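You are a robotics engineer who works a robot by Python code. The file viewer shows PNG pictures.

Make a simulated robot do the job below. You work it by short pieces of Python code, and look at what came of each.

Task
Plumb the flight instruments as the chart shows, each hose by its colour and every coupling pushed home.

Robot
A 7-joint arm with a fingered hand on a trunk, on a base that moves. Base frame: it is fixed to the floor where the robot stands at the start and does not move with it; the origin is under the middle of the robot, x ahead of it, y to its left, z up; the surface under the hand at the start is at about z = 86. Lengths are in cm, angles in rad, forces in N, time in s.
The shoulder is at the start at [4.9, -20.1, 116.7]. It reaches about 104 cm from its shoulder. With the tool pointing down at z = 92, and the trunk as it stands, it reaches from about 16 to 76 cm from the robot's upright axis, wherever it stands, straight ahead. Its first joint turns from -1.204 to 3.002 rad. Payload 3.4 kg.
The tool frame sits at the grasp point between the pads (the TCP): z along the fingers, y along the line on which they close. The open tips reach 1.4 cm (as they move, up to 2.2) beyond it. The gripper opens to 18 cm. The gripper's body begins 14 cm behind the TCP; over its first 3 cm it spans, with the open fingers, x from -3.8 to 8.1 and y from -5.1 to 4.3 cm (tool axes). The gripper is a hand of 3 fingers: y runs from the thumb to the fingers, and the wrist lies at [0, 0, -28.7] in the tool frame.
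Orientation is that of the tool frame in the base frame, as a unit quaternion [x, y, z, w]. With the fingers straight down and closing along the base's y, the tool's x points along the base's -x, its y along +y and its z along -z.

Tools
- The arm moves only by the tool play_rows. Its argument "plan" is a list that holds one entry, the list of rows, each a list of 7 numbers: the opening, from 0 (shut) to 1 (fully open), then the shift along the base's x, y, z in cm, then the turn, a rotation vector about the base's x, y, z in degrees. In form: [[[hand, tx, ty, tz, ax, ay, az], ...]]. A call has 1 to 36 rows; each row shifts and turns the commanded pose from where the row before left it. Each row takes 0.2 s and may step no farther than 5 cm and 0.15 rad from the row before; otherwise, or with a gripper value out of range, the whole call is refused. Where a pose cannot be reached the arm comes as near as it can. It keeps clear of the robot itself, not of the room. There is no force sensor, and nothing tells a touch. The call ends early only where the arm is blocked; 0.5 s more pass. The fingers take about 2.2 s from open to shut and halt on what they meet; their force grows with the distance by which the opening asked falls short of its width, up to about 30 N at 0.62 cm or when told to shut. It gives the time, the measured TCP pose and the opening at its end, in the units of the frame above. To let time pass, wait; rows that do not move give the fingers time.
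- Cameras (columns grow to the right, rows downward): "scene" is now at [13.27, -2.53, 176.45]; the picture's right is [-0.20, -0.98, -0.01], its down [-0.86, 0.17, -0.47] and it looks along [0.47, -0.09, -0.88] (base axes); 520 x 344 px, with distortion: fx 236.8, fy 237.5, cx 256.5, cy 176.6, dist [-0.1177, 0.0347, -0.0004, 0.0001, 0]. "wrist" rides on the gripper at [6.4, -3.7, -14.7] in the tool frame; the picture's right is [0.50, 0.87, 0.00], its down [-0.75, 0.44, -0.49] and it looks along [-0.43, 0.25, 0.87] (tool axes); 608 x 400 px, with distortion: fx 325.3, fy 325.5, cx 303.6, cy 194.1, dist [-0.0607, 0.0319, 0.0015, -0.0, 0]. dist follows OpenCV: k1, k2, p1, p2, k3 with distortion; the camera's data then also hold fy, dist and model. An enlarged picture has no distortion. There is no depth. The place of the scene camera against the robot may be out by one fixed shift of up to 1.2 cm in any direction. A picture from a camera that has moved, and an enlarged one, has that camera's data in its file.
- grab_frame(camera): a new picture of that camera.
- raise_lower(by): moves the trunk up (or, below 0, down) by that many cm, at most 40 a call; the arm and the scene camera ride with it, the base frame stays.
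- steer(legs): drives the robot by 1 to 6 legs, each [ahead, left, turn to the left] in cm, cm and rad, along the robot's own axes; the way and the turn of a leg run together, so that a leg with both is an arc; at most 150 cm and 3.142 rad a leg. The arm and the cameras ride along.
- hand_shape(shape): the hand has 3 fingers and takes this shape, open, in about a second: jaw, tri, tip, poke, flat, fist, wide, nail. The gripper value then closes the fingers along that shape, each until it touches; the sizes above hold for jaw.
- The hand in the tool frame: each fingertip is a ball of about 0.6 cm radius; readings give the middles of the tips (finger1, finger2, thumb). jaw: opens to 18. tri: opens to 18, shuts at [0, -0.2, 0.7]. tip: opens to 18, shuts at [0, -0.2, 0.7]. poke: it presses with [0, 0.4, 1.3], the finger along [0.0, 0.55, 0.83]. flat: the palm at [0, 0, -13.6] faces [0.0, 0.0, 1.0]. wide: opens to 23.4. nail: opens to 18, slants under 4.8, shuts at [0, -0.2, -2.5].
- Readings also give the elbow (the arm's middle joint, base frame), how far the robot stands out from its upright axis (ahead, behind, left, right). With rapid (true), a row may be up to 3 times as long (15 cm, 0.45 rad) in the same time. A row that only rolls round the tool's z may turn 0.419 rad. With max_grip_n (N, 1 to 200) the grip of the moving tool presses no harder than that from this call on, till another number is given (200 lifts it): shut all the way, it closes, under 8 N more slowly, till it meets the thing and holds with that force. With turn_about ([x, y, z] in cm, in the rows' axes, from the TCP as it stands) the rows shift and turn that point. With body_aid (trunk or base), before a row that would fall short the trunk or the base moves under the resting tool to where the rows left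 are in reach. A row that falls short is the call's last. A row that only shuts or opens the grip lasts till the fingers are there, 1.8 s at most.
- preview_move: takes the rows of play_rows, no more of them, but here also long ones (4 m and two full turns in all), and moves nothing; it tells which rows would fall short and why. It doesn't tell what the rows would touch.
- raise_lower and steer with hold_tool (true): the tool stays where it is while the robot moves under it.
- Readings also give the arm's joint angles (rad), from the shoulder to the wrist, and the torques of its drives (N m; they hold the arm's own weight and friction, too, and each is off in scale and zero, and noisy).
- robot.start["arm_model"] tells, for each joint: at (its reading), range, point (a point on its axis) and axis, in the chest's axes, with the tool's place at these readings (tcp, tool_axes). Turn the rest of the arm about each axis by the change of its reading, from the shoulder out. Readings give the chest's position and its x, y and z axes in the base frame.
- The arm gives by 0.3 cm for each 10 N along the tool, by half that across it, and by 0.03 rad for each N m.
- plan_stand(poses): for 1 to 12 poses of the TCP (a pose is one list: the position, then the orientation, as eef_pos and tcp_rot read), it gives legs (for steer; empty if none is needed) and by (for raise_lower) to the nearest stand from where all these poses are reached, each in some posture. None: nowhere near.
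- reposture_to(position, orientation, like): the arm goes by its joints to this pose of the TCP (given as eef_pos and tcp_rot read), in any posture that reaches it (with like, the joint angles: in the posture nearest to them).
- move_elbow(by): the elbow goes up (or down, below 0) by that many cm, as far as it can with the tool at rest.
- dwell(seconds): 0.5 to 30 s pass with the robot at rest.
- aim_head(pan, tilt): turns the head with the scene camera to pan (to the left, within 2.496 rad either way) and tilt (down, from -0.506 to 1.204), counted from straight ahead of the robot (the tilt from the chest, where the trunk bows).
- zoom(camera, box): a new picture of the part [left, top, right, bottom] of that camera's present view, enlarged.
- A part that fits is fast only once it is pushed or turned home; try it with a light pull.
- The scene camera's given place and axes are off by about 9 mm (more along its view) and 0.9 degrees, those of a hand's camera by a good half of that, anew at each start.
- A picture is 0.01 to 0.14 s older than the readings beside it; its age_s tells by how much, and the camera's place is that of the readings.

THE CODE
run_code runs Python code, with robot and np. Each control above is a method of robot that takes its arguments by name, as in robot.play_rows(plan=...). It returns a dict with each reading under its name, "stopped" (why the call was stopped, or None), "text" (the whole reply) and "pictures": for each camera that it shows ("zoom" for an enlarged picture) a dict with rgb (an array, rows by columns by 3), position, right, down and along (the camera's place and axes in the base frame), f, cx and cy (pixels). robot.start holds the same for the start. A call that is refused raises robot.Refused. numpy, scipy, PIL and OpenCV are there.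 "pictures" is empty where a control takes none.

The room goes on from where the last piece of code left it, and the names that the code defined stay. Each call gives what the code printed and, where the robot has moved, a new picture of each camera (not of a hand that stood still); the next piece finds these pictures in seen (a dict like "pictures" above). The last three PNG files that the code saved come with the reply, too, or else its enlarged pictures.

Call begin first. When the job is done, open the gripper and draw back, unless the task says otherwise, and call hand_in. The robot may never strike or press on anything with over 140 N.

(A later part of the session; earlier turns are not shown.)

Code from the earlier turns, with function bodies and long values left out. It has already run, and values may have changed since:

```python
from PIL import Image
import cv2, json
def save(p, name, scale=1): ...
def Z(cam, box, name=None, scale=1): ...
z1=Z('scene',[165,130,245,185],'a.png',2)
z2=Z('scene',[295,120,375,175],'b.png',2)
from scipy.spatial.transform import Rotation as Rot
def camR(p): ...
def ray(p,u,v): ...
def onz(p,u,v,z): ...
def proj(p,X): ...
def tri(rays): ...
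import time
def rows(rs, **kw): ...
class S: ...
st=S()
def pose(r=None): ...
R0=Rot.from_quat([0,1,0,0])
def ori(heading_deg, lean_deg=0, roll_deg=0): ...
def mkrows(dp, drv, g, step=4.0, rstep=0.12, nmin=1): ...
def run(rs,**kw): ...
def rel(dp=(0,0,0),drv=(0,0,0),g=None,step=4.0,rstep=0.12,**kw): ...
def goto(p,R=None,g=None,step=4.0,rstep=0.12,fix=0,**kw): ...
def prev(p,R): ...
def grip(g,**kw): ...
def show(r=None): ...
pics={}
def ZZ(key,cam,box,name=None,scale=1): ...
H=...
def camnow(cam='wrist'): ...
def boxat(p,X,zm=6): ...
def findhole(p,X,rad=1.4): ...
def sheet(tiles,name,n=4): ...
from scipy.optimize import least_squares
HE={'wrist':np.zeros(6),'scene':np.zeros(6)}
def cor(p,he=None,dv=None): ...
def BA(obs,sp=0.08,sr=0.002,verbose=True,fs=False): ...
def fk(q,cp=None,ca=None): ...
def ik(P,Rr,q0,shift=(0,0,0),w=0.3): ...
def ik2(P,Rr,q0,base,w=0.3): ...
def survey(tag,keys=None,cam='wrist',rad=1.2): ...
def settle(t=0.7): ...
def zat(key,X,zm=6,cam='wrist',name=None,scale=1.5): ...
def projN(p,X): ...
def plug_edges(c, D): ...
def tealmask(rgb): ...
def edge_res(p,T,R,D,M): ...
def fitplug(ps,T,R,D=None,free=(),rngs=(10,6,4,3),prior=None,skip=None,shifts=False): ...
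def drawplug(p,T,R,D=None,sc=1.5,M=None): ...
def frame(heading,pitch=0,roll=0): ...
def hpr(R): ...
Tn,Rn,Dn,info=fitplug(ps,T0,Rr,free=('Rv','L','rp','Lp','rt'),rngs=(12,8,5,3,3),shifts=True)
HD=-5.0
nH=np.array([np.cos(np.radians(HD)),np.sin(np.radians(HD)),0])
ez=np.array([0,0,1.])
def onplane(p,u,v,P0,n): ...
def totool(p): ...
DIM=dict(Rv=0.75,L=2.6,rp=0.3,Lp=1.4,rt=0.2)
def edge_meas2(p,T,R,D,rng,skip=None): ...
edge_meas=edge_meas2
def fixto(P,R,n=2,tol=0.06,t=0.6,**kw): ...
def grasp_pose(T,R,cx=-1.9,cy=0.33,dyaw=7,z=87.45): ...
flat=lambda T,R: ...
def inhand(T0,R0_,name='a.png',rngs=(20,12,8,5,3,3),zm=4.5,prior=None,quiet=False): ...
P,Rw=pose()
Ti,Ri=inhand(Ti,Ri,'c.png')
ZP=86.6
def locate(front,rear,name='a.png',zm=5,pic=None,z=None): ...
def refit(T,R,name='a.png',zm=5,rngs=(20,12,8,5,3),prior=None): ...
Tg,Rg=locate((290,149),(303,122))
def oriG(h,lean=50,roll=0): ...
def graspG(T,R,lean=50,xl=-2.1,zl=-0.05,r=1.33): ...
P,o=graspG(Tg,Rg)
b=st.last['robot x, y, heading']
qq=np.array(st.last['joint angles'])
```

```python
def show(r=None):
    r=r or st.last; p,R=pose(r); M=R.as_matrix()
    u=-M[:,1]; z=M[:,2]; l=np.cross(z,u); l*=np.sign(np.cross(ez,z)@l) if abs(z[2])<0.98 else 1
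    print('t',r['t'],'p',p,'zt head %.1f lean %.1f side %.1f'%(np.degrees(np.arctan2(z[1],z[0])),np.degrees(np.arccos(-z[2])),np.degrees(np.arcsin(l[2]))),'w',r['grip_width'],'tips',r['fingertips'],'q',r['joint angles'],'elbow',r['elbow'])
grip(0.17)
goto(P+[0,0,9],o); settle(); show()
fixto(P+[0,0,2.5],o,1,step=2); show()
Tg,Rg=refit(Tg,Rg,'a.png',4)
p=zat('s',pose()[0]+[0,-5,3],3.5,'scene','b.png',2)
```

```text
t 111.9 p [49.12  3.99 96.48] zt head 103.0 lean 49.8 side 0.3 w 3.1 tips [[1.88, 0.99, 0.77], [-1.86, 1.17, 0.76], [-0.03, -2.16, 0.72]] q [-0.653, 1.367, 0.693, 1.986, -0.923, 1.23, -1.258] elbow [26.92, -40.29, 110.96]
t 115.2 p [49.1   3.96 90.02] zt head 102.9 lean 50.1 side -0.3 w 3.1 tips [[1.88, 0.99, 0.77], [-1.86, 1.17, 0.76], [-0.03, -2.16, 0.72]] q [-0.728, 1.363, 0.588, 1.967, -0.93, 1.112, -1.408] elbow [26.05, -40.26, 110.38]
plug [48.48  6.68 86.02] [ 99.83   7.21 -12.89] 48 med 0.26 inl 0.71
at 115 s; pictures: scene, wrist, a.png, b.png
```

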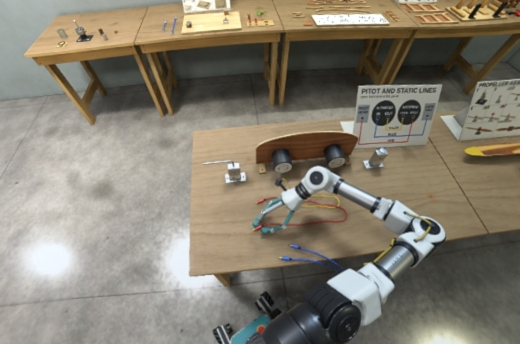

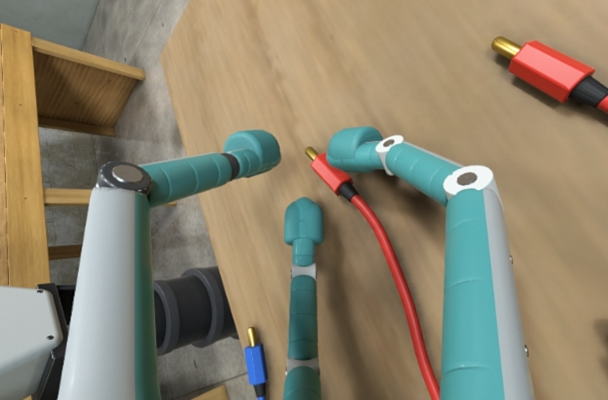

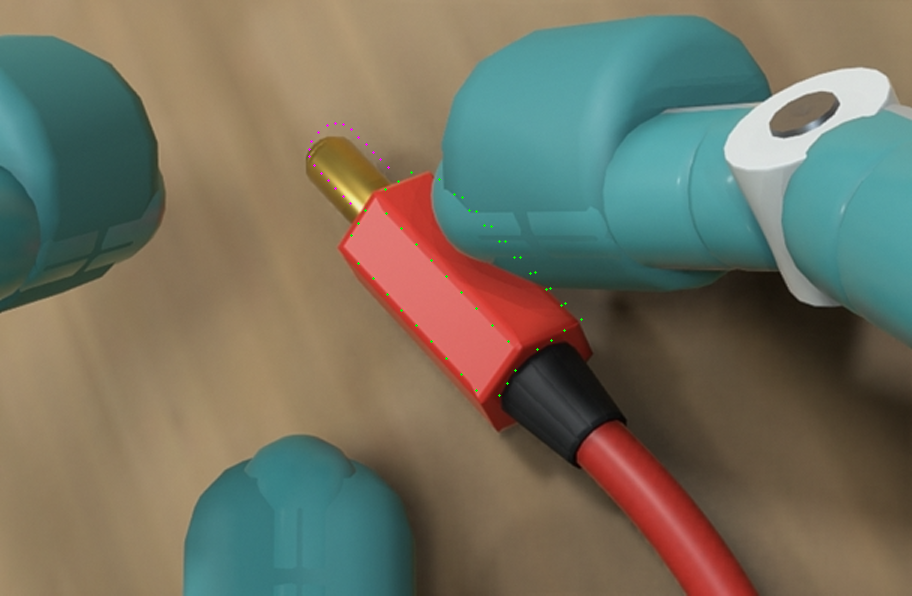

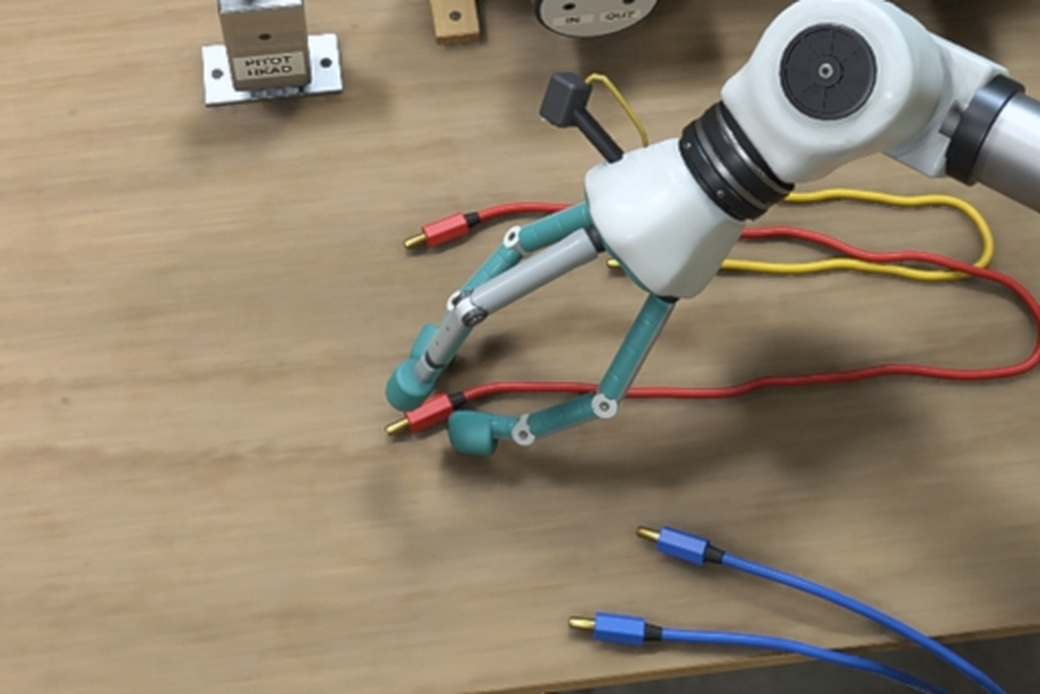

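```python
def prep(p):
    if '_gx' not in p:
        im=cv2.GaussianBlur(np.sqrt(p['rgb'].astype(np.float32))*16,(0,0),1.3)
        p['_gx']=cv2.Sobel(im,cv2.CV_32F,1,0)/8; p['_gy']=cv2.Sobel(im,cv2.CV_32F,0,1)/8; p['_tm2']=cv2.dilate(tealmask(p['rgb']),np.ones((3,3),np.uint8))
def shiftscore(p,T,R,rng=30):
    prep(p); E=plug_edges(R.T@(p['position']-T),DIM)
    Pp=np.array([e[0] for e in E]); d=np.array([e[1] for e in E])
    a=projN(p,T+Pp@R.T); t=projN(p,T+(Pp+0.01*d)@R.T)-a; t/=np.linalg.norm(t,axis=1)[:,None]; n=np.c_[-t[:,1],t[:,0]]
    s=np.arange(-rng,rng+1); dx,dy=np.meshgrid(s,s); h,w=p['_tm2'].shape
    X=np.clip(np.rint(a[:,0,None,None]+dx).astype(int),0,w-1); Y=np.clip(np.rint(a[:,1,None,None]+dy).astype(int),0,h-1)
    gx=p['_gx'][Y,X]; gy=p['_gy'][Y,X]
    gn=np.linalg.norm(gx*n[:,0,None,None,None]+gy*n[:,1,None,None,None],axis=3); gt=np.linalg.norm(gx*t[:,0,None,None,None]+gy*t[:,1,None,None,None],axis=3)
    sc=np.clip(gn-1.5*gt,0,5); sc=np.where(p['_tm2'][Y,X]>0,1.5,sc)
    wt=np.array([0.6 if e[2][0]=='long' else 1.0 for e in E]); sc=(sc*wt[:,None,None]).sum(0)/wt.sum()
    j=np.unravel_index(np.argmax(sc),sc.shape); return sc[j],np.array([dx[j],dy[j]])
def coarse(p,T,R,sig=(0,0,0),rng=30,n=40,planez=False,depth=0.0,seed=0):
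    rs=np.random.RandomState(seed); best=None; cur=(T,R)
    for it,k in enumerate([1.0,0.5,0.25]):
        T1,R1=cur
        for i in range(n if any(sig) else 1):
            e=rs.randn(3)*np.radians(sig)*k*(i>0); R2=R1@Rot.from_rotvec(e).as_matrix(); C=T1-R1[:,0]*1.0
            v=C-p['position']; C=C+v/np.linalg.norm(v)*rs.randn()*depth*k*(i>0); T2=C+R2[:,0]*1.0
            sc,sh=shiftscore(p,T2,R2,rng if it==0 else 8)
            if best is None or sc>best[0]:
                uv=projN(p,C)[0]+sh; C2=onplane(p,*uv,C,ez if planez else p['along']); best=(sc,T2+C2-C,R2)
        cur=best[1:]
    return best
def fitplug(ps,T,R,rngs=(5,4,3),prior=None,skip=None):
    T=np.array(T,float)
    for rng in rngs:
        Ms=[edge_meas(p,T,R,DIM,rng,skip) for p in ps]; fs=max(0.7,rng/4)
        def un(x): return T+x[:3],Rot.from_rotvec(x[3:6]).as_matrix()@R
        def raw(x):
            T2,R2=un(x); return np.concatenate([edge_res(p,T2,R2,DIM,M) for p,M in zip(ps,Ms)])
        def res(x):
            r=raw(x); r=np.sign(r)*fs*np.sqrt(np.log1p((r/fs)**2))
            ex=[x[:3]*1.0,x[3:6]*4]
            if prior: ex.append(prior(*un(x)))
            return np.concatenate([r,*ex])
        s=least_squares(res,np.zeros(6),x_scale=0.01,max_nfev=25); r=raw(s.x); T,R=un(s.x)
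    C=np.linalg.pinv(s.jac.T@s.jac)*0.5**2
    return T,R,DIM,dict(n=len(r),med=float(np.median(np.abs(r))),inl=float(np.mean(np.abs(r)<1.2)),sd=np.sqrt(np.diag(C)))
flat=lambda T,R: np.array([(T[2]-ZP)/0.08,hpr(R)[1]/2])
def refit(T,R,name='a.png',zm=5,prior=None,sig=(3,0,4),rng=30,q=None):
    q=q or cor(zat('g',T-R[:,0]*1.0,zm))
    sc,T,R=coarse(q,T,R,sig,rng,planez=True,n=25)
    T,R,_,info=fitplug([q],T,R,prior=prior or flat); print('plug',T,hpr(R),'sc %.2f'%sc,info['n'],'med %.2f inl %.2f'%(info['med'],info['inl']),'sd',info['sd'][:3],np.degrees(info['sd'][3:]))
    if name: Image.fromarray(drawplug(q,T,R)).save(name)
    return T,R
Tg0,Rg0=np.array([48.67,6.07,86.6]),frame(102.97)
t0=time.time(); Tg,Rg=refit(Tg0,Rg0,'a.png',q=cor(pics['g'])); print(time.time()-t0)
```

```text
plug [48.7   6.25 86.64] [102.57   0.86  -3.22] sc 4.72 60 med 0.34 inl 0.77 sd [0.02 0.02 0.04] [0.2  0.24 0.12]
3.297954797744751
at 115 s; pictures: a.png
```

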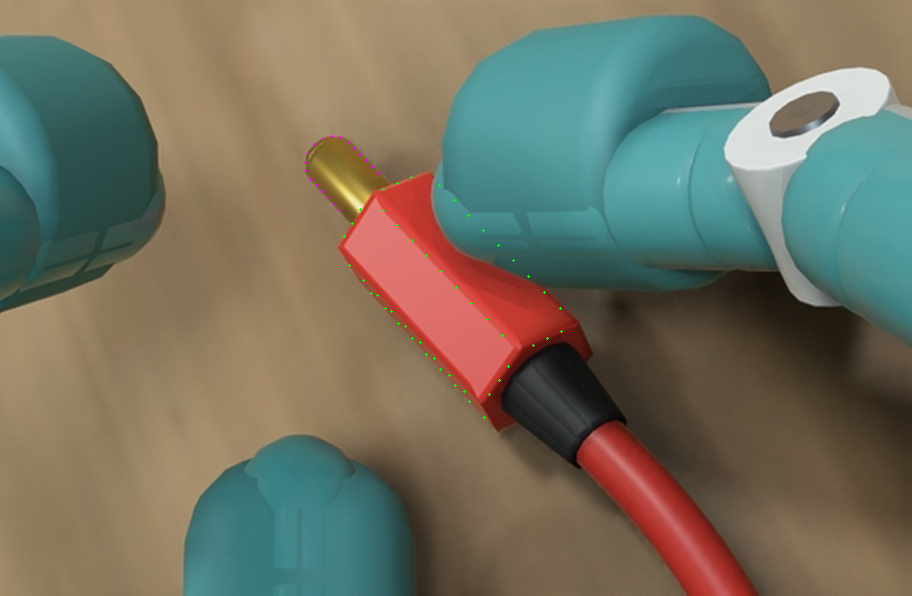

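```python
def tipsw():
    p,R=pose(); return p+R.apply(np.array(st.last['fingertips']))
def tipsin(T,R): return ((tipsw()-T)@R).round(2).tolist()
P,o=graspG(Tg,Rg); grip(0.16)
for dz in [1.2,0.7,0.4,0.2]:
    fixto(P+[0,0,dz],o,1,step=0.5); print(dz,pose()[0],st.last['fingertips'],tipsin(Tg,Rg),st.last['joint torques'])
p=zat('g0',Tg-Rg[:,0]*1.2,3.5,name='a.png')
p=zat('s',pose()[0]+[0,0,1],6,'scene','b.png',2)
```

```text
1.2 [49.24  4.16 88.56] [[1.72, 0.99, 0.79], [-1.81, 0.92, 0.7], [0.0, -1.95, 0.7]] [[-2.18, -1.83, 0.59], [-2.21, 1.69, 0.89], [-0.32, -0.24, 2.96]] [5.55, 11.51, 10.59, 2.46, 0.94, -0.04, 0.16]
0.7 [49.23  4.03 88.13] [[1.72, 0.99, 0.79], [-1.81, 0.92, 0.7], [0.0, -1.95, 0.7]] [[-2.31, -1.77, 0.16], [-2.33, 1.75, 0.47], [-0.45, -0.18, 2.53]] [5.67, 11.33, 10.63, 2.59, 0.96, -0.03, 0.18]
0.4 [49.15  4.06 87.89] [[1.72, 0.99, 0.79], [-1.81, 0.92, 0.7], [0.0, -1.95, 0.7]] [[-2.25, -1.69, -0.07], [-2.28, 1.83, 0.23], [-0.42, -0.09, 2.32]] [5.57, 12.21, 10.46, 2.56, 0.86, -0.03, 0.15]
0.2 [49.14  4.18 87.9 ] [[1.78, 0.97, 0.7], [-1.79, 0.9, 0.69], [0.0, -1.95, 0.7]] [[-2.2, -1.77, 0.01], [-2.15, 1.79, 0.26], [-0.3, -0.11, 2.31]] [3.41, 11.74, 8.07, 0.43, -0.99, -0.17, 0.08]
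at 126 s; pictures: scene, wrist, a.png, b.png
```

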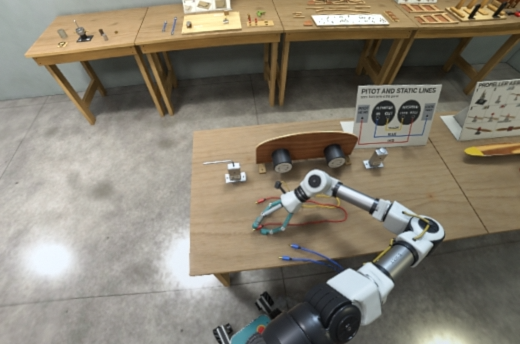

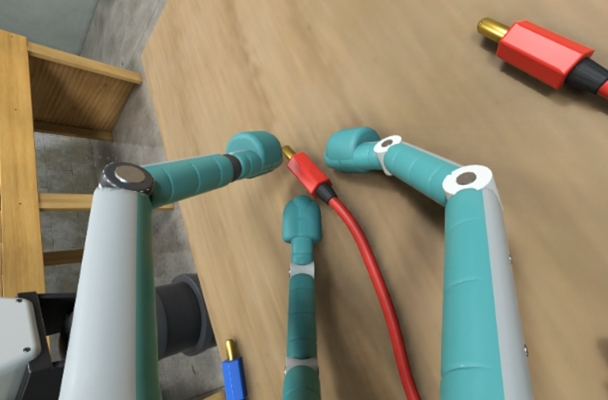

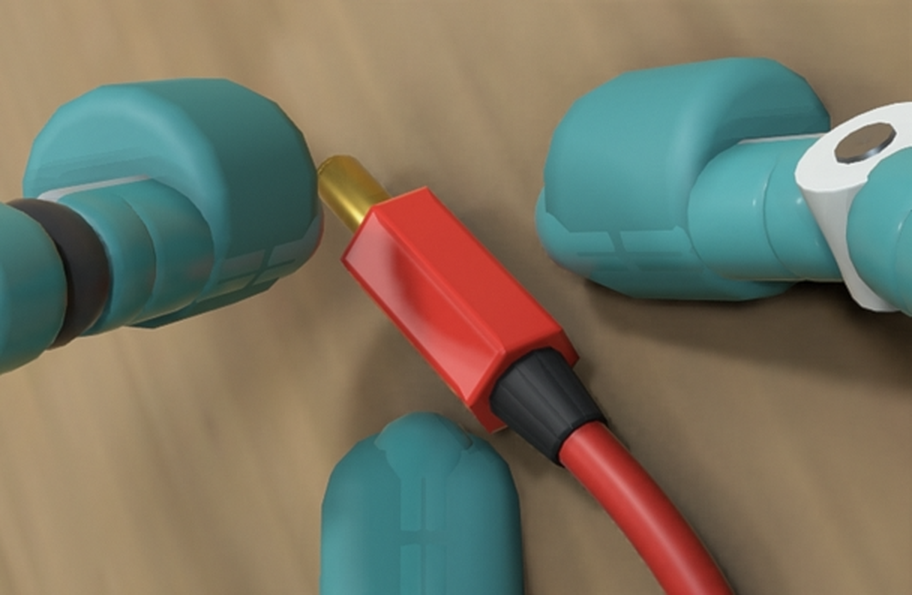

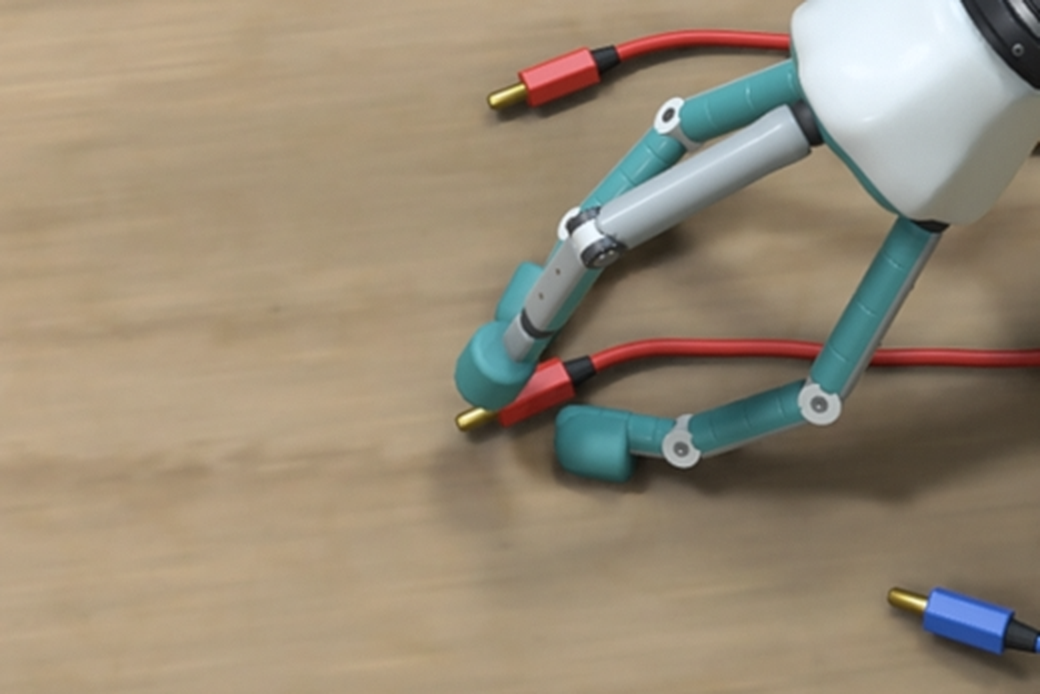

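```python
def plug_edges(c,D):
    Rv,L,rp,Lp,rt=D['Rv'],D['L'],D['rp'],D['Lp'],D['rt']
    V=[np.array([0,Rv*np.cos(k*np.pi/3),Rv*np.sin(k*np.pi/3)]) for k in range(7)]
    ex=np.array([1.,0,0]); out=[]; fv=[]
    for k in range(6):
        m=(V[k]+V[k+1])/2; fv.append((c-m)@m/np.linalg.norm(m)/np.linalg.norm(c-m))
    n=np.array([0,-c[2],c[1]]); n/=np.linalg.norm(n); u=np.array([0,c[1],c[2]]); du=np.linalg.norm(u); u/=du
    for k in range(6):
        a,b=fv[k-1],fv[k]
        if max(a,b)>0.0 and not (min(a,b)>0 and min(a,b)<0.12):
            for t in np.linspace(0.1,0.9,9): out.append((V[k]-ex*L*t,ex,('long',k,t)))
        for t in (0.25,0.5,0.75):
            P=V[k]*(1-t)+V[k+1]*t; d=V[k+1]-V[k]
            if fv[k]>0.15:
                out.append((P,d,('front',k,t))); out.append((P-ex*L,d,('rear',k,t)))
            elif c[0]<-L-3 and abs(P@n)>0.58: out.append((P-ex*L,d,('rear',k,t)))
    x0=max(0.15,-c[0]/du*Rv+0.15) if c[0]<0 else 0.15
    for sg in (1,-1):
        for t in np.linspace(0,1,6): out.append((ex*(x0+(Lp-rt-x0)*t)+sg*n*rp+u*rp*rp/du,ex,('pin',sg,t)))
    v=ex*Lp-c; v/=np.linalg.norm(v); e2=ex-v*(ex@v); e2/=np.linalg.norm(e2)
    for a in np.radians([-60,-40,-20,0,20,40,60]):
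        m=e2*np.cos(a)+n*np.sin(a); rad=np.array([0,m[1],m[2]]); rad/=max(np.linalg.norm(rad),1e-6)
        out.append((ex*(Lp-rt)+rad*(rp-rt)+m*rt,np.cross(v,m),('tip',a,0)))
    return out
def relang(R):
    # plug axis in tool frame -> lean needed (deg from straight down), sideways angle
    a=R[:,0]; return np.degrees(np.arctan2(a[2],-a[1])),np.degrees(np.arcsin(-a[0]))
def inhand(T0,R0_,name='a.png',zm=5,prior=None,sig=(8,5,5),rng=30,depth=0.2,n=30):
    P,Rw=pose(); Rm=Rw.as_matrix()
    p=zat('ih',P+Rm@(T0-R0_[:,0]*0.8),zm); q=totool(cor(p))
    sc,T,R=coarse(q,T0,R0_,sig,rng,depth=depth,n=n)
    T,R,_,info=fitplug([q],T,R,prior=prior)
    if name: Image.fromarray(drawplug(q,T,R)).save(name)
    print('inhand T',T,'lean/side',np.array(relang(R)),'world hpr',hpr(Rm@R),'sc %.2f'%sc,'n',info['n'],'med %.2f inl %.2f'%(info['med'],info['inl']),'sd',info['sd'][:3],np.degrees(info['sd'][3:]),'\n    tips in plug frame',np.array([R.T@(np.array(t)-T) for t in st.last['fingertips']]).round(2).tolist())
    return T,R
def tohand(T,R):
    P,Rw=pose(); return Rw.inv().apply(T-P),Rw.inv().as_matrix()@R
Ti,Ri=tohand(Tg,Rg)
grip(0.0,max_grip_n=10); settle(1.0); show(); print(st.last['joint torques'])
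Ti,Ri=inhand(*tohand(Tg,Rg),'a.png')
rel([0,0,2.5],step=0.6); settle(1.0); show()
Ti,Ri=inhand(Ti,Ri,'b.png')
p=zat('s',pose()[0]+[0,0,0],6,'scene','c.png',2)
```

```text
t 129.1 p [49.28  4.07 87.63] zt head 102.0 lean 50.0 side -0.2 w 0.84 tips [[1.05, 0.16, 0.62], [-0.88, 0.19, 0.58], [0.01, -0.54, 0.61]] q [-0.73, 1.372, 0.522, 1.951, -0.925, 1.056, -1.454] elbow [26.67, -40.54, 110.92]
[3.89, 10.93, 8.72, 1.72, -0.27, 0.16, 0.12]
inhand T [-0.39 -0.7   3.42] lean/side [40.28 -7.36] world hpr [ 94.76   9.63 -10.83] sc 2.41 n 13 med 0.29 inl 0.85 sd [0.12 0.11 0.28] [2.63 1.18 1.14] 
    tips in plug frame [[-2.26, -2.03, 1.19], [-2.55, -0.17, 1.59], [-1.87, -1.05, 1.86]]
t 131.8 p [49.2   4.08 90.1 ] zt head 102.0 lean 50.0 side -0.2 w 0.79 tips [[0.88, 0.54, 0.66], [-0.94, 0.46, 0.6], [-0.01, -0.31, 0.46]] q [-0.712, 1.356, 0.583, 1.97, -0.942, 1.112, -1.388] elbow [26.57, -40.56, 110.4]
inhand T [-0.77  0.15  4.01] lean/side [46.29 -6.26] world hpr [95.92  3.67 -5.31] sc 2.30 n 11 med 0.20 inl 0.82 sd [0.1  0.06 0.26] [1.05 0.83 0.42] 
    tips in plug frame [[-2.49, -2.12, 1.83], [-2.68, -0.32, 2.11], [-2.15, -1.26, 2.67]]
at 132 s; pictures: scene, wrist, a.png, b.png, c.png
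```

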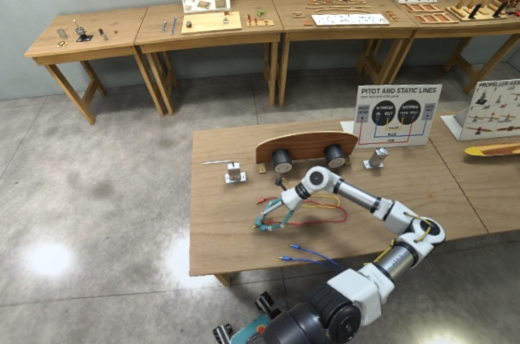

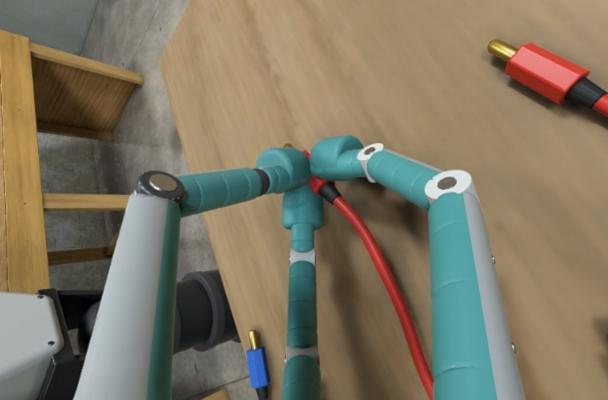

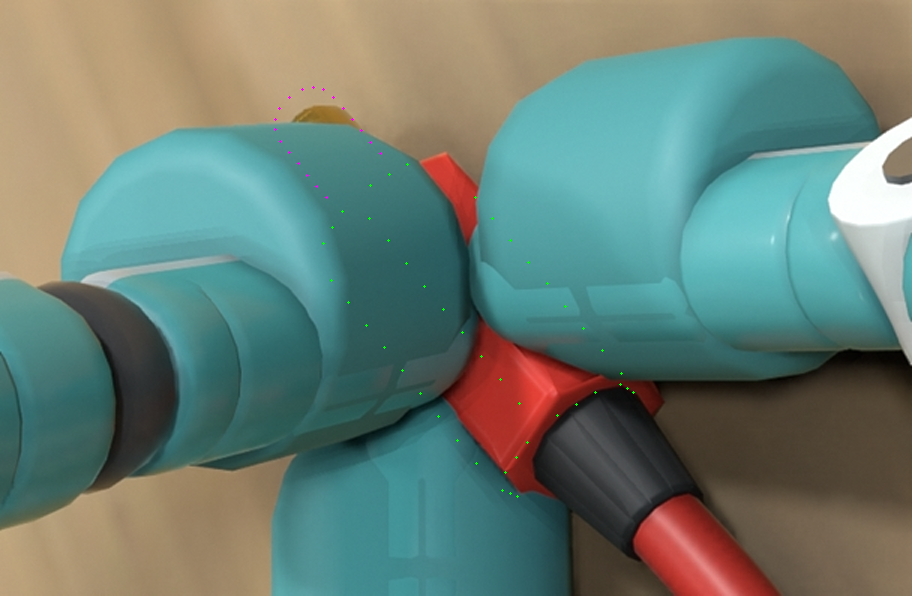

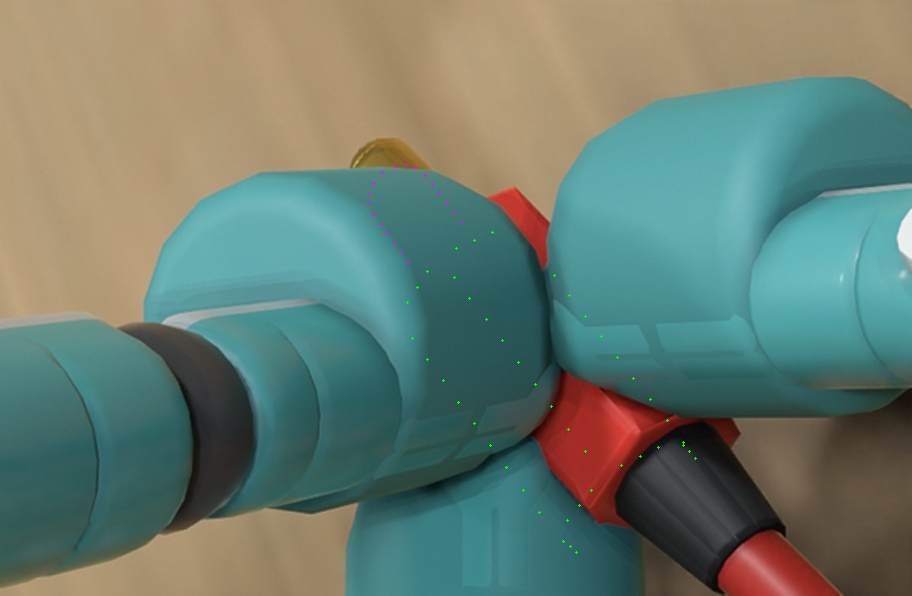

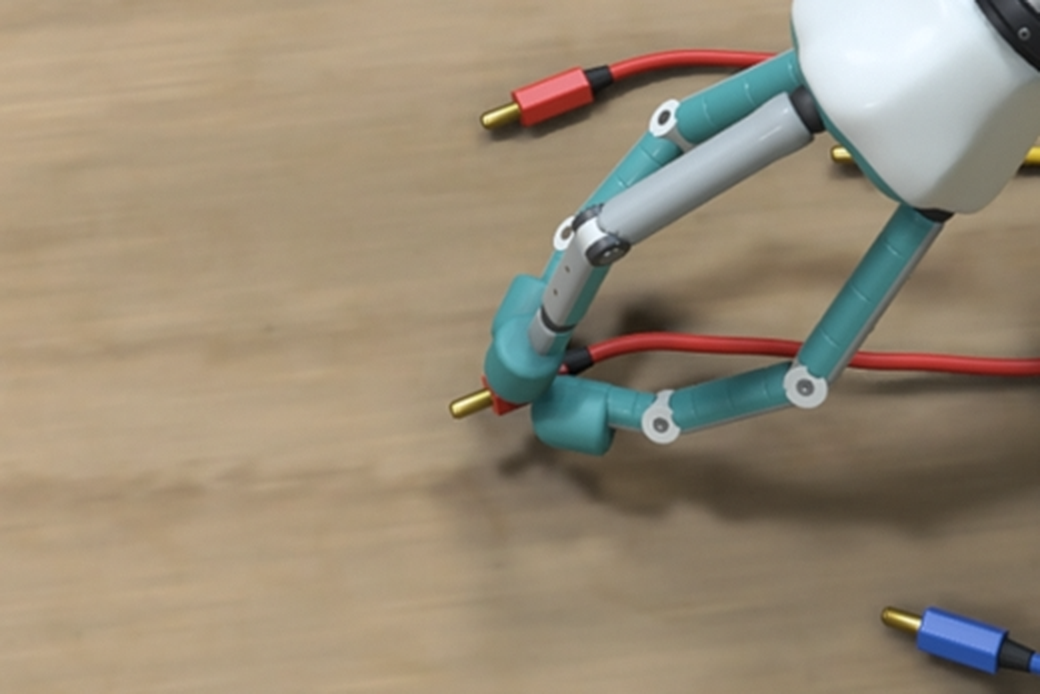

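```python
_pe=plug_edges
DIM.update(c0=0.53,c1=0.37,Lc=1.0)
def plug_edges(c,D):
    out=_pe(c,D); L=D['L']; ex=np.array([1.,0,0])
    n=np.array([0,-c[2],c[1]]); n/=np.linalg.norm(n); u=np.array([0,c[1],c[2]]); du=np.linalg.norm(u); u/=du
    k=(D['c0']-D['c1'])/D['Lc']; xa=-L-D['c0']/k   # apex
    sn=np.clip(k*(c[0]-xa)/du,-0.9,0.9); cs=np.sqrt(1-sn*sn)
    for sg in (1,-1):
        rad=sg*n*cs+u*sn
        for t in np.linspace(0.15,0.9,6):
            out.append((ex*(-L-D['Lc']*t)+rad*(D['c0']+(D['c1']-D['c0'])*t),-ex-rad*k,('cone',sg,t)))
    for a in np.radians([-50,-25,0,25,50]):
        rad=u*np.cos(a)+n*np.sin(a); tg=-u*np.sin(a)+n*np.cos(a)
        out.append((ex*(-L)+rad*D['c0'],tg,('cbase',a,0)))
        out.append((ex*(-L-D['Lc'])+rad*(0.3 if c[0]<-L-2 else D['c1']),tg,('cend',a,0)))
    return out
qs=[cor(pics[k]) for k in ['r_a','r_b','r_c']]; fits=[]
for q in qs:
    sc,T,R=coarse(q,Tn,Rn,planez=True); T,R,_,info=fitplug([q],T,R,prior=flat,skip=lambda P,k:k[0].startswith('c')); fits.append((T,R))
for rng in (6,4,3):
    Ms=[edge_meas(q,T,R,DIM,rng,lambda P,k:not k[0].startswith('c')) for q,(T,R) in zip(qs,fits)]
    s_=least_squares(lambda x:np.concatenate([edge_res(q,T,R,dict(DIM,c0=x[0],c1=x[1],Lc=x[2]),M) for q,(T,R),M in zip(qs,fits,Ms)]),[DIM['c0'],DIM['c1'],DIM['Lc']],loss='cauchy')
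    DIM.update(c0=s_.x[0],c1=s_.x[1],Lc=s_.x[2]); print(s_.x.round(3),np.median(np.abs(s_.fun)))
Image.fromarray(drawplug(qs[2],*fits[2])).save('a.png')
def frameG(lean,side=0,roll=0):
    return (oriG(0,lean).inv().as_matrix())@frame(side,0,roll)
def pnp(q,pts,T,R,pr=None):
    def res(x):
        R2=Rot.from_rotvec(x[3:]).as_matrix()@R
        r=np.concatenate([projN(q,T+x[:3]+R2@np.array(X,float))[0]-((np.array(uv)+.5)/1.5-.5) for X,uv in pts])
        return np.concatenate([r,x[:3]*2,x[3:]*5])
    x=least_squares(res,np.zeros(6),x_scale=0.01).x
    print('pnp',np.abs(res(x)[:-6]).round(1)); return T+x[:3],Rot.from_rotvec(x[3:]).as_matrix()@R
q=totool(cor(pics['ih'])); V=lambda k,x:(x,0.75*np.cos(k*np.pi/3),0.75*np.sin(k*np.pi/3))
T0,R0_=np.array([0,-0.7,2.3]),frameG(50)
T1,R1=pnp(q,[((1.2,0,0),(390,172)),(V(3,0),(513,187)),(V(4,-2.6),(740,433)),(V(2,-2.6),(641,437)),(V(1,-2.6),(597,511))][:1]+[(V(2,-2.6),(641,437)),(V(1,-2.6),(594,505)),((-3.6,0,0),(752,560))],T0,R0_)
Image.fromarray(drawplug(q,T1,R1)).save('b.png'); print(T1,relang(R1))
```

```text
[0.49 0.35 1.  ] 0.6512081192769152
[0.49 0.35 1.  ] 0.7402662989909412
[0.49 0.35 1.  ] 0.7275020103617751
pnp [0.3 0.3 1.6 1.3 1.1 3.1 0.7 1.5]
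[ 0.07 -0.25  2.43] (np.float64(46.05000131066428), np.float64(-0.8390308924747609))
at 132 s; pictures: a.png, b.png
```

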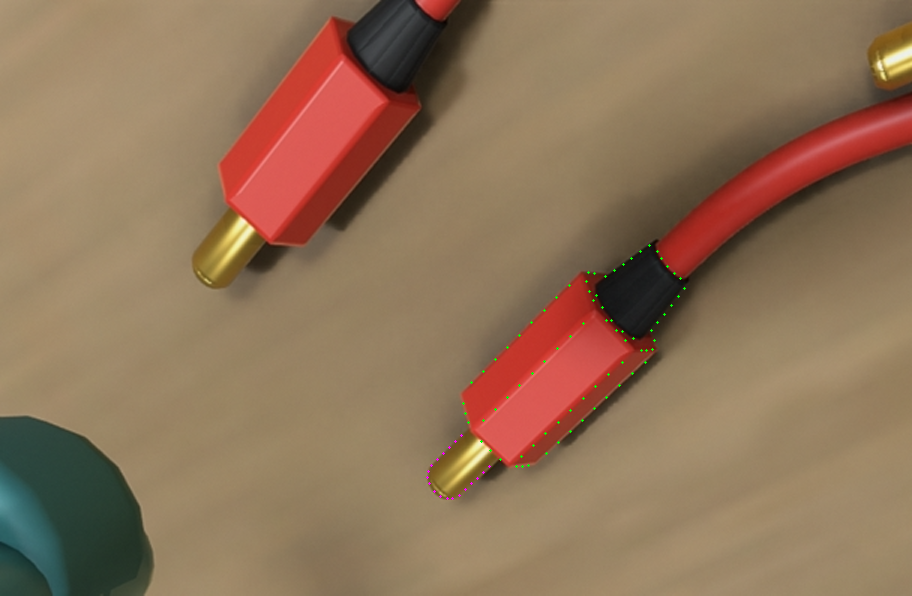

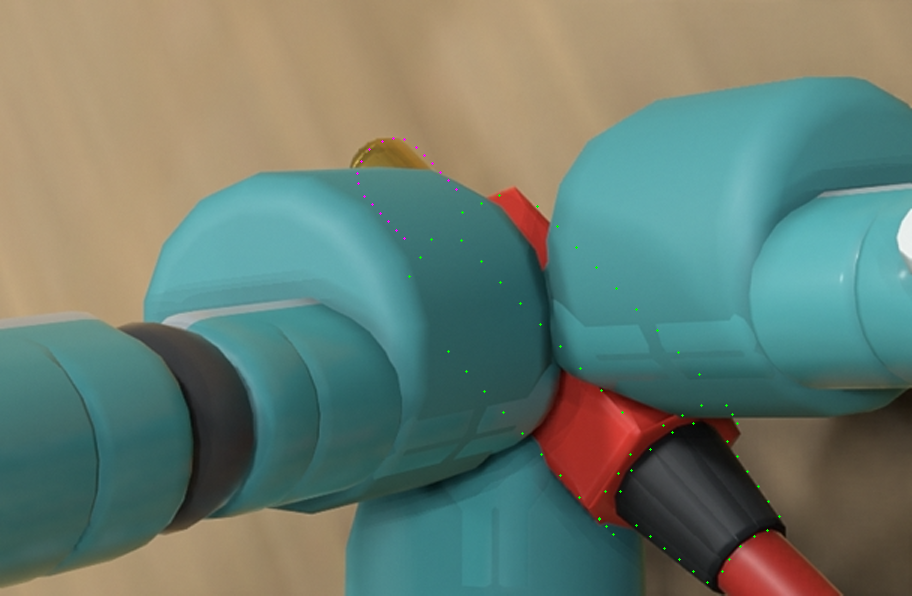

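```python
Ti,Ri,_,info=fitplug([q],T1,R1,rngs=(7,5,4,3,3)); print(Ti,relang(Ri),info,np.array([Ri.T@(np.array(t)-Ti) for t in st.last['fingertips']]))
Image.fromarray(drawplug(q,Ti,Ri)).save('a.png')
# head camera: ports
p0=camnow('scene'); tiles=[]; sobs=[]
for k in H:
    p=ZZ('sc_'+k,'scene',boxat(p0,H[k])); u,v=proj(p,H[k])
    g=cv2.GaussianBlur(p['rgb'].astype(np.float32).mean(2),(0,0),2.5)-cv2.GaussianBlur(p['rgb'].astype(np.float32).mean(2),(0,0),6)
    im=p['rgb'].copy(); cv2.circle(im,(int(u),int(v)),3,(0,255,0),1); tiles.append(im); print(k,u,v)
sheet(tiles,'b.png',3)
```

```text
[ 0.15 -0.36  2.14] (np.float64(46.39081439470511), np.float64(-0.20470892501831478)) {'n': 38, 'med': 0.24912459944712428, 'inl': 0.9210526315789473, 'sd': array([0.01, 0.01, 0.04, 0.  , 0.01, 0.01])} [[-1.69 -0.72  0.38]
 [-1.68  1.1   0.45]
 [-1.25  0.18  1.12]]
ph 260.19299623474797 173.48899853714155
aIN 256.83324924594365 174.11565876841576
aOUT 256.65803634674387 174.6359127086177
sS 252.89105939163017 175.72887904427267
sP 252.6932522946865 176.85763269882332
sv 250.83419219360485 175.87165303370864
at 132 s; pictures: a.png, b.png
```

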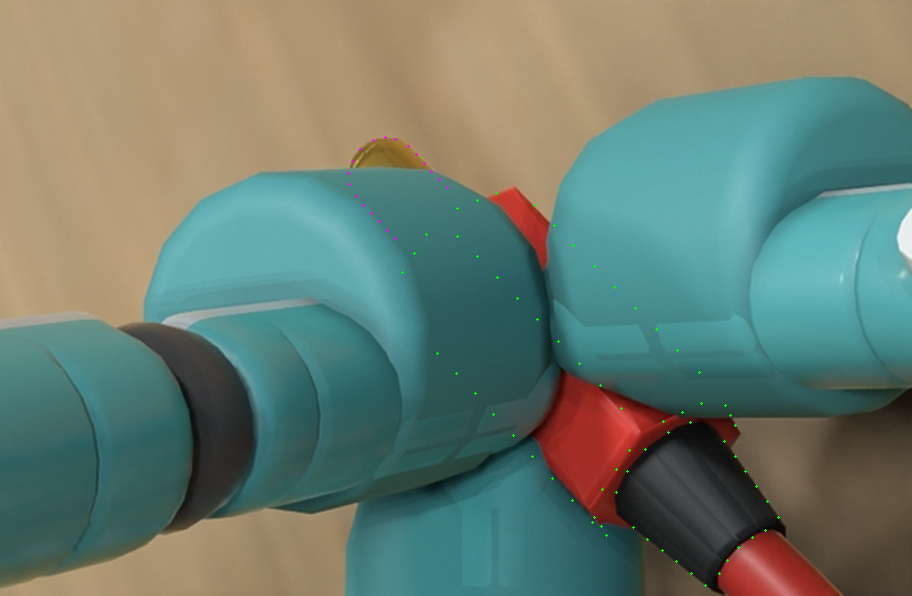

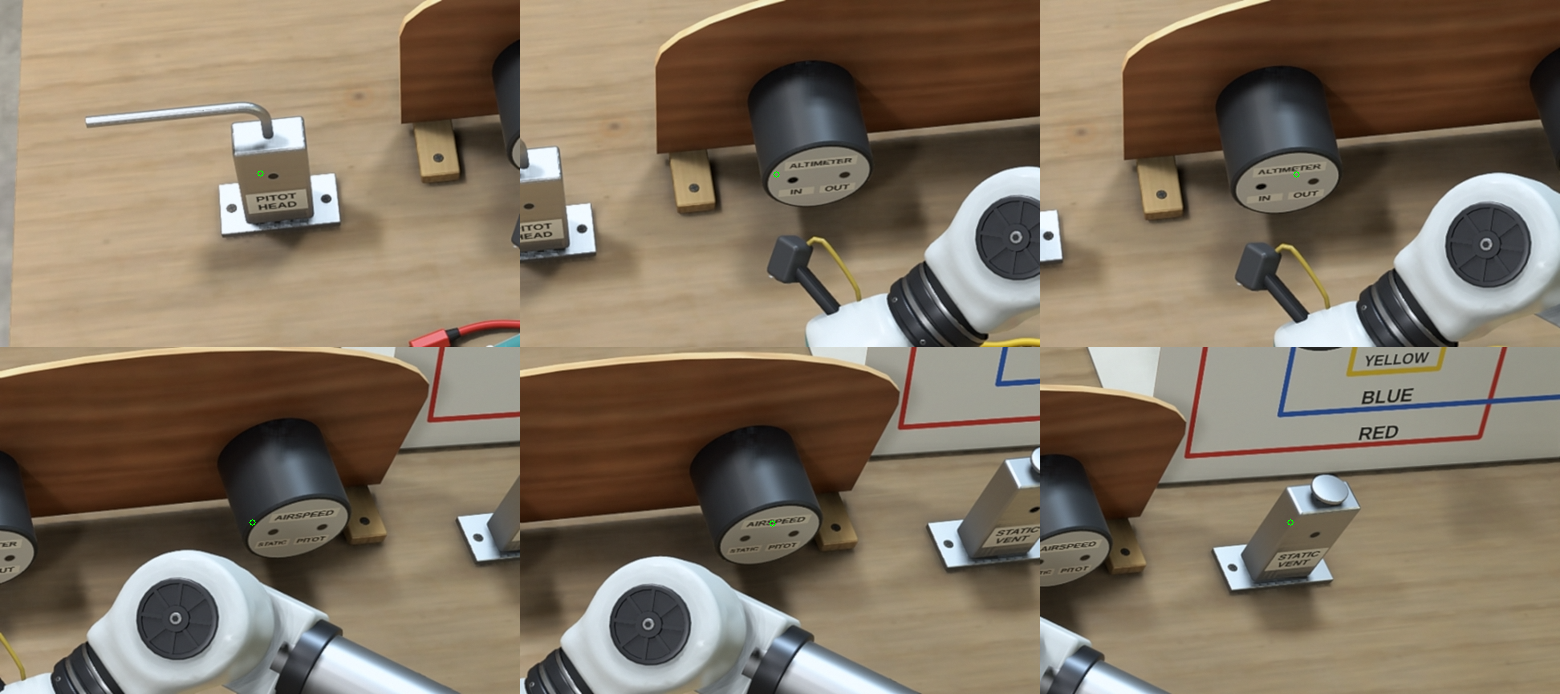

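```python
def darkspot(p,u,v,r=7):
    g=cv2.GaussianBlur(p['rgb'].astype(np.float32).mean(2),(0,0),0.7)
    for _ in range(3):
        Y,X=np.mgrid[:g.shape[0],:g.shape[1]]; m=((X-u)**2+((Y-v)*1.3)**2)<=r*r
        lo,hi=g[m].min(),np.percentile(g[m],80); w=np.clip((lo+hi)/2+ (hi-lo)*0.15-g,0,None)*m
        u,v=(w*X).sum()/w.sum(),(w*Y).sum()/w.sum()
    return np.array([u,v])
sobs=[]
for k,uv in dict(ph=(273,176),aIN=(273,180),aOUT=(273,181),sS=(273,185),sP=(274,187),sv=(275,188)).items():
    sobs.append((pics['sc_'+k],H[k],darkspot(pics['sc_'+k],*uv),0))
for p,k,uv in [(z1,'ph',(509/2,320/2)),(z2,'sS',(121/2,348/2)),(z2,'sP',(229/2,339/2)),(z2,'sv',(765/2,296/2))]:
    p=dict(p); p['cam']='scene'; p['tcp']=pose(); sobs.append((p,H[k],darkspot(p,*uv),1))
# far red plug from wrist view
q=qs[0]; A=onz(q,240/1.5,280/1.5,ZP); B=onz(q,305/1.5,108/1.5,ZP); d=A-B; Rf=frame(np.degrees(np.arctan2(d[1],d[0]))); Tf=(A+B)/2+Rf[:,0]*1.3
Tf,Rf=refit(Tf,Rf,None,q=q)
def scal(sobs):
    def res(x): return np.concatenate([*[(proj(cor(p,x[:6]),X+x[6:9]*g)-uv)/0.7 for p,X,uv,g in sobs],x[:3]/1.2,x[3:6]/0.016,x[6:9]/0.2])
    s=least_squares(res,np.zeros(9),x_scale=0.1); print(s.x[:3],np.degrees(s.x[3:6]),s.x[6:],s.fun[:-9].round(1)); return s.x[:6]
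HE['scene']=scal(sobs)
ps_=cor(pics['s']); P_,Rw=pics['s']['tcp']
im=drawplug(ps_,P_+Rw.apply(Ti),Rw.as_matrix()@Ri,sc=4)
im2=drawplug(ps_,Tf,Rf,sc=4)
Image.fromarray(np.hstack([im[600:1000,800:1300],im2[0:400,850:1350]])).save('a.png')
```

```text
plug [59.22 -0.08 86.62] [100.4    1.24  -2.37] sc 4.88 97 med 0.37 inl 0.96 sd [0.   0.01 0.03] [0.28 0.28 0.07]
[-0.05 -0.12  1.01] [ 0.11 -0.53 -0.76] [-0.07 -0.01 -0.07] [ 0.1  0.1  0.  -0.1  0.2 -0.1 -0.2  0.1 -0.1  0.1  0.1  0.  -0.1  0.1  0.1 -0.2 -0.1 -0.1 -0.   0. ]
at 132 s; pictures: a.png
```

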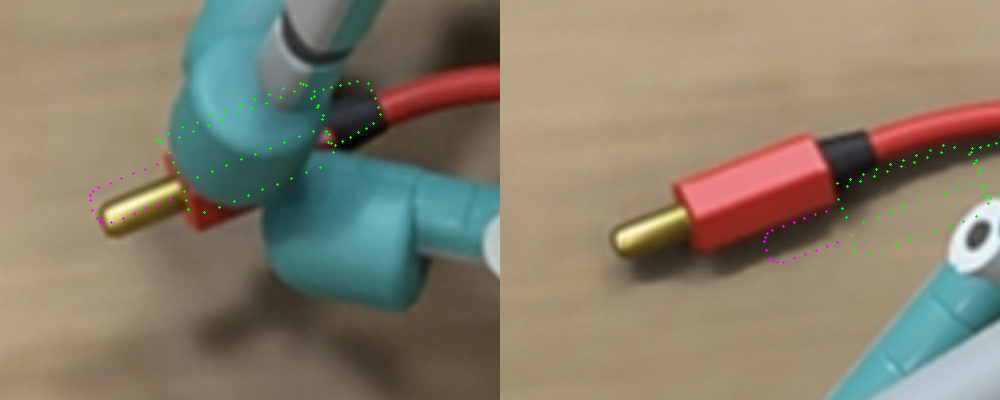

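```python
def align(Ri,roll=0,axis=None):
    axis=nH if axis is None else axis
    o=oriG(HD,50,roll); a=o.apply(Ri[:,0]); v=np.cross(a,axis); ang=np.arctan2(np.linalg.norm(v),a@axis)
    return Rot.from_rotvec(v/np.linalg.norm(v)*ang)*o
def tcpfor(Hk,Ti,Ri,gap,o):
    # gap: distance of the pin's tip before the face (negative = inserted)
    return Hk-nH*gap-o.apply(Ti+Ri[:,0]*DIM['Lp'])
o=align(Ri); P=tcpfor(H['ph'],Ti,Ri,4,o); print(P)
print(prev([56,9,94],oriG(55,48)))
goto([50,5,93],oriG(100,48),step=1.5)
goto([56,9,94],oriG(55,48),step=1.5,rstep=0.07); settle(); show()
print(prev(P,o))
```

```text
[65.05 10.91 94.24]
every row is in reach
fingertips at the last pose, as now bent (base frame): [[56.8, 8.4, 93.2], [55.4, 9.5, 93.3], [56.3, 9.3, 93.9]]
t 136.6 p [55.92  9.17 93.81] zt head 55.3 lean 47.8 side 0.2 w 0.7 tips [[0.88, 0.54, 0.66], [-0.93, 0.54, 0.7], [-0.01, -0.31, 0.46]] q [-0.785, 1.426, 0.852, 2.314, -1.737, 0.778, 0.098] elbow [28.06, -40.3, 112.91]
every row is in reach
fingertips at the last pose, as now bent (base frame): [[65.0, 9.9, 93.5], [65.2, 11.7, 93.5], [65.6, 10.7, 94.2]]
at 137 s; pictures: scene, wrist
```

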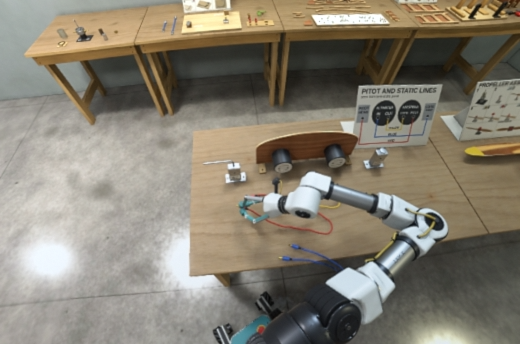

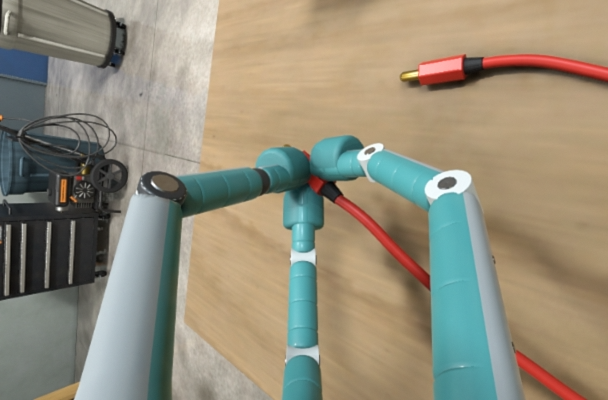

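```python
goto(P-nH*2,o,step=1.5,rstep=0.07); settle(); fixto(P,o,1,step=1); show()
Ti,Ri=inhand(Ti,Ri,'a.png',sig=(6,5,5),n=40)
p=zat('v',H['ph']-nH*4,3,name='b.png')
p=zat('s',H['ph']-nH*4,6,'scene','c.png',2)
```

```text
t 144.0 p [65.05 11.   94.17] zt head -4.8 lean 46.4 side 0.1 w 0.03 tips [[0.61, 0.24, 0.92], [-0.4, 0.51, 0.82], [0.02, -0.06, 0.64]] q [-0.885, 2.335, 0.941, 2.204, -2.159, 1.417, 1.937] elbow [46.85, -18.63, 130.74]
inhand T [ 0.52 -0.16  1.53] lean/side [ 64.98 -12.04] world hpr [-17.57 -18.13   2.62] sc 1.74 n 20 med 0.18 inl 0.65 sd [0.12 0.07 0.34] [0.94 0.98 0.73] 
    tips in plug frame [[-0.69, -0.25, -0.08], [-1.1, 0.67, -0.39], [-0.93, 0.34, 0.25]]
at 144 s; pictures: scene, wrist, a.png, b.png, c.png
```

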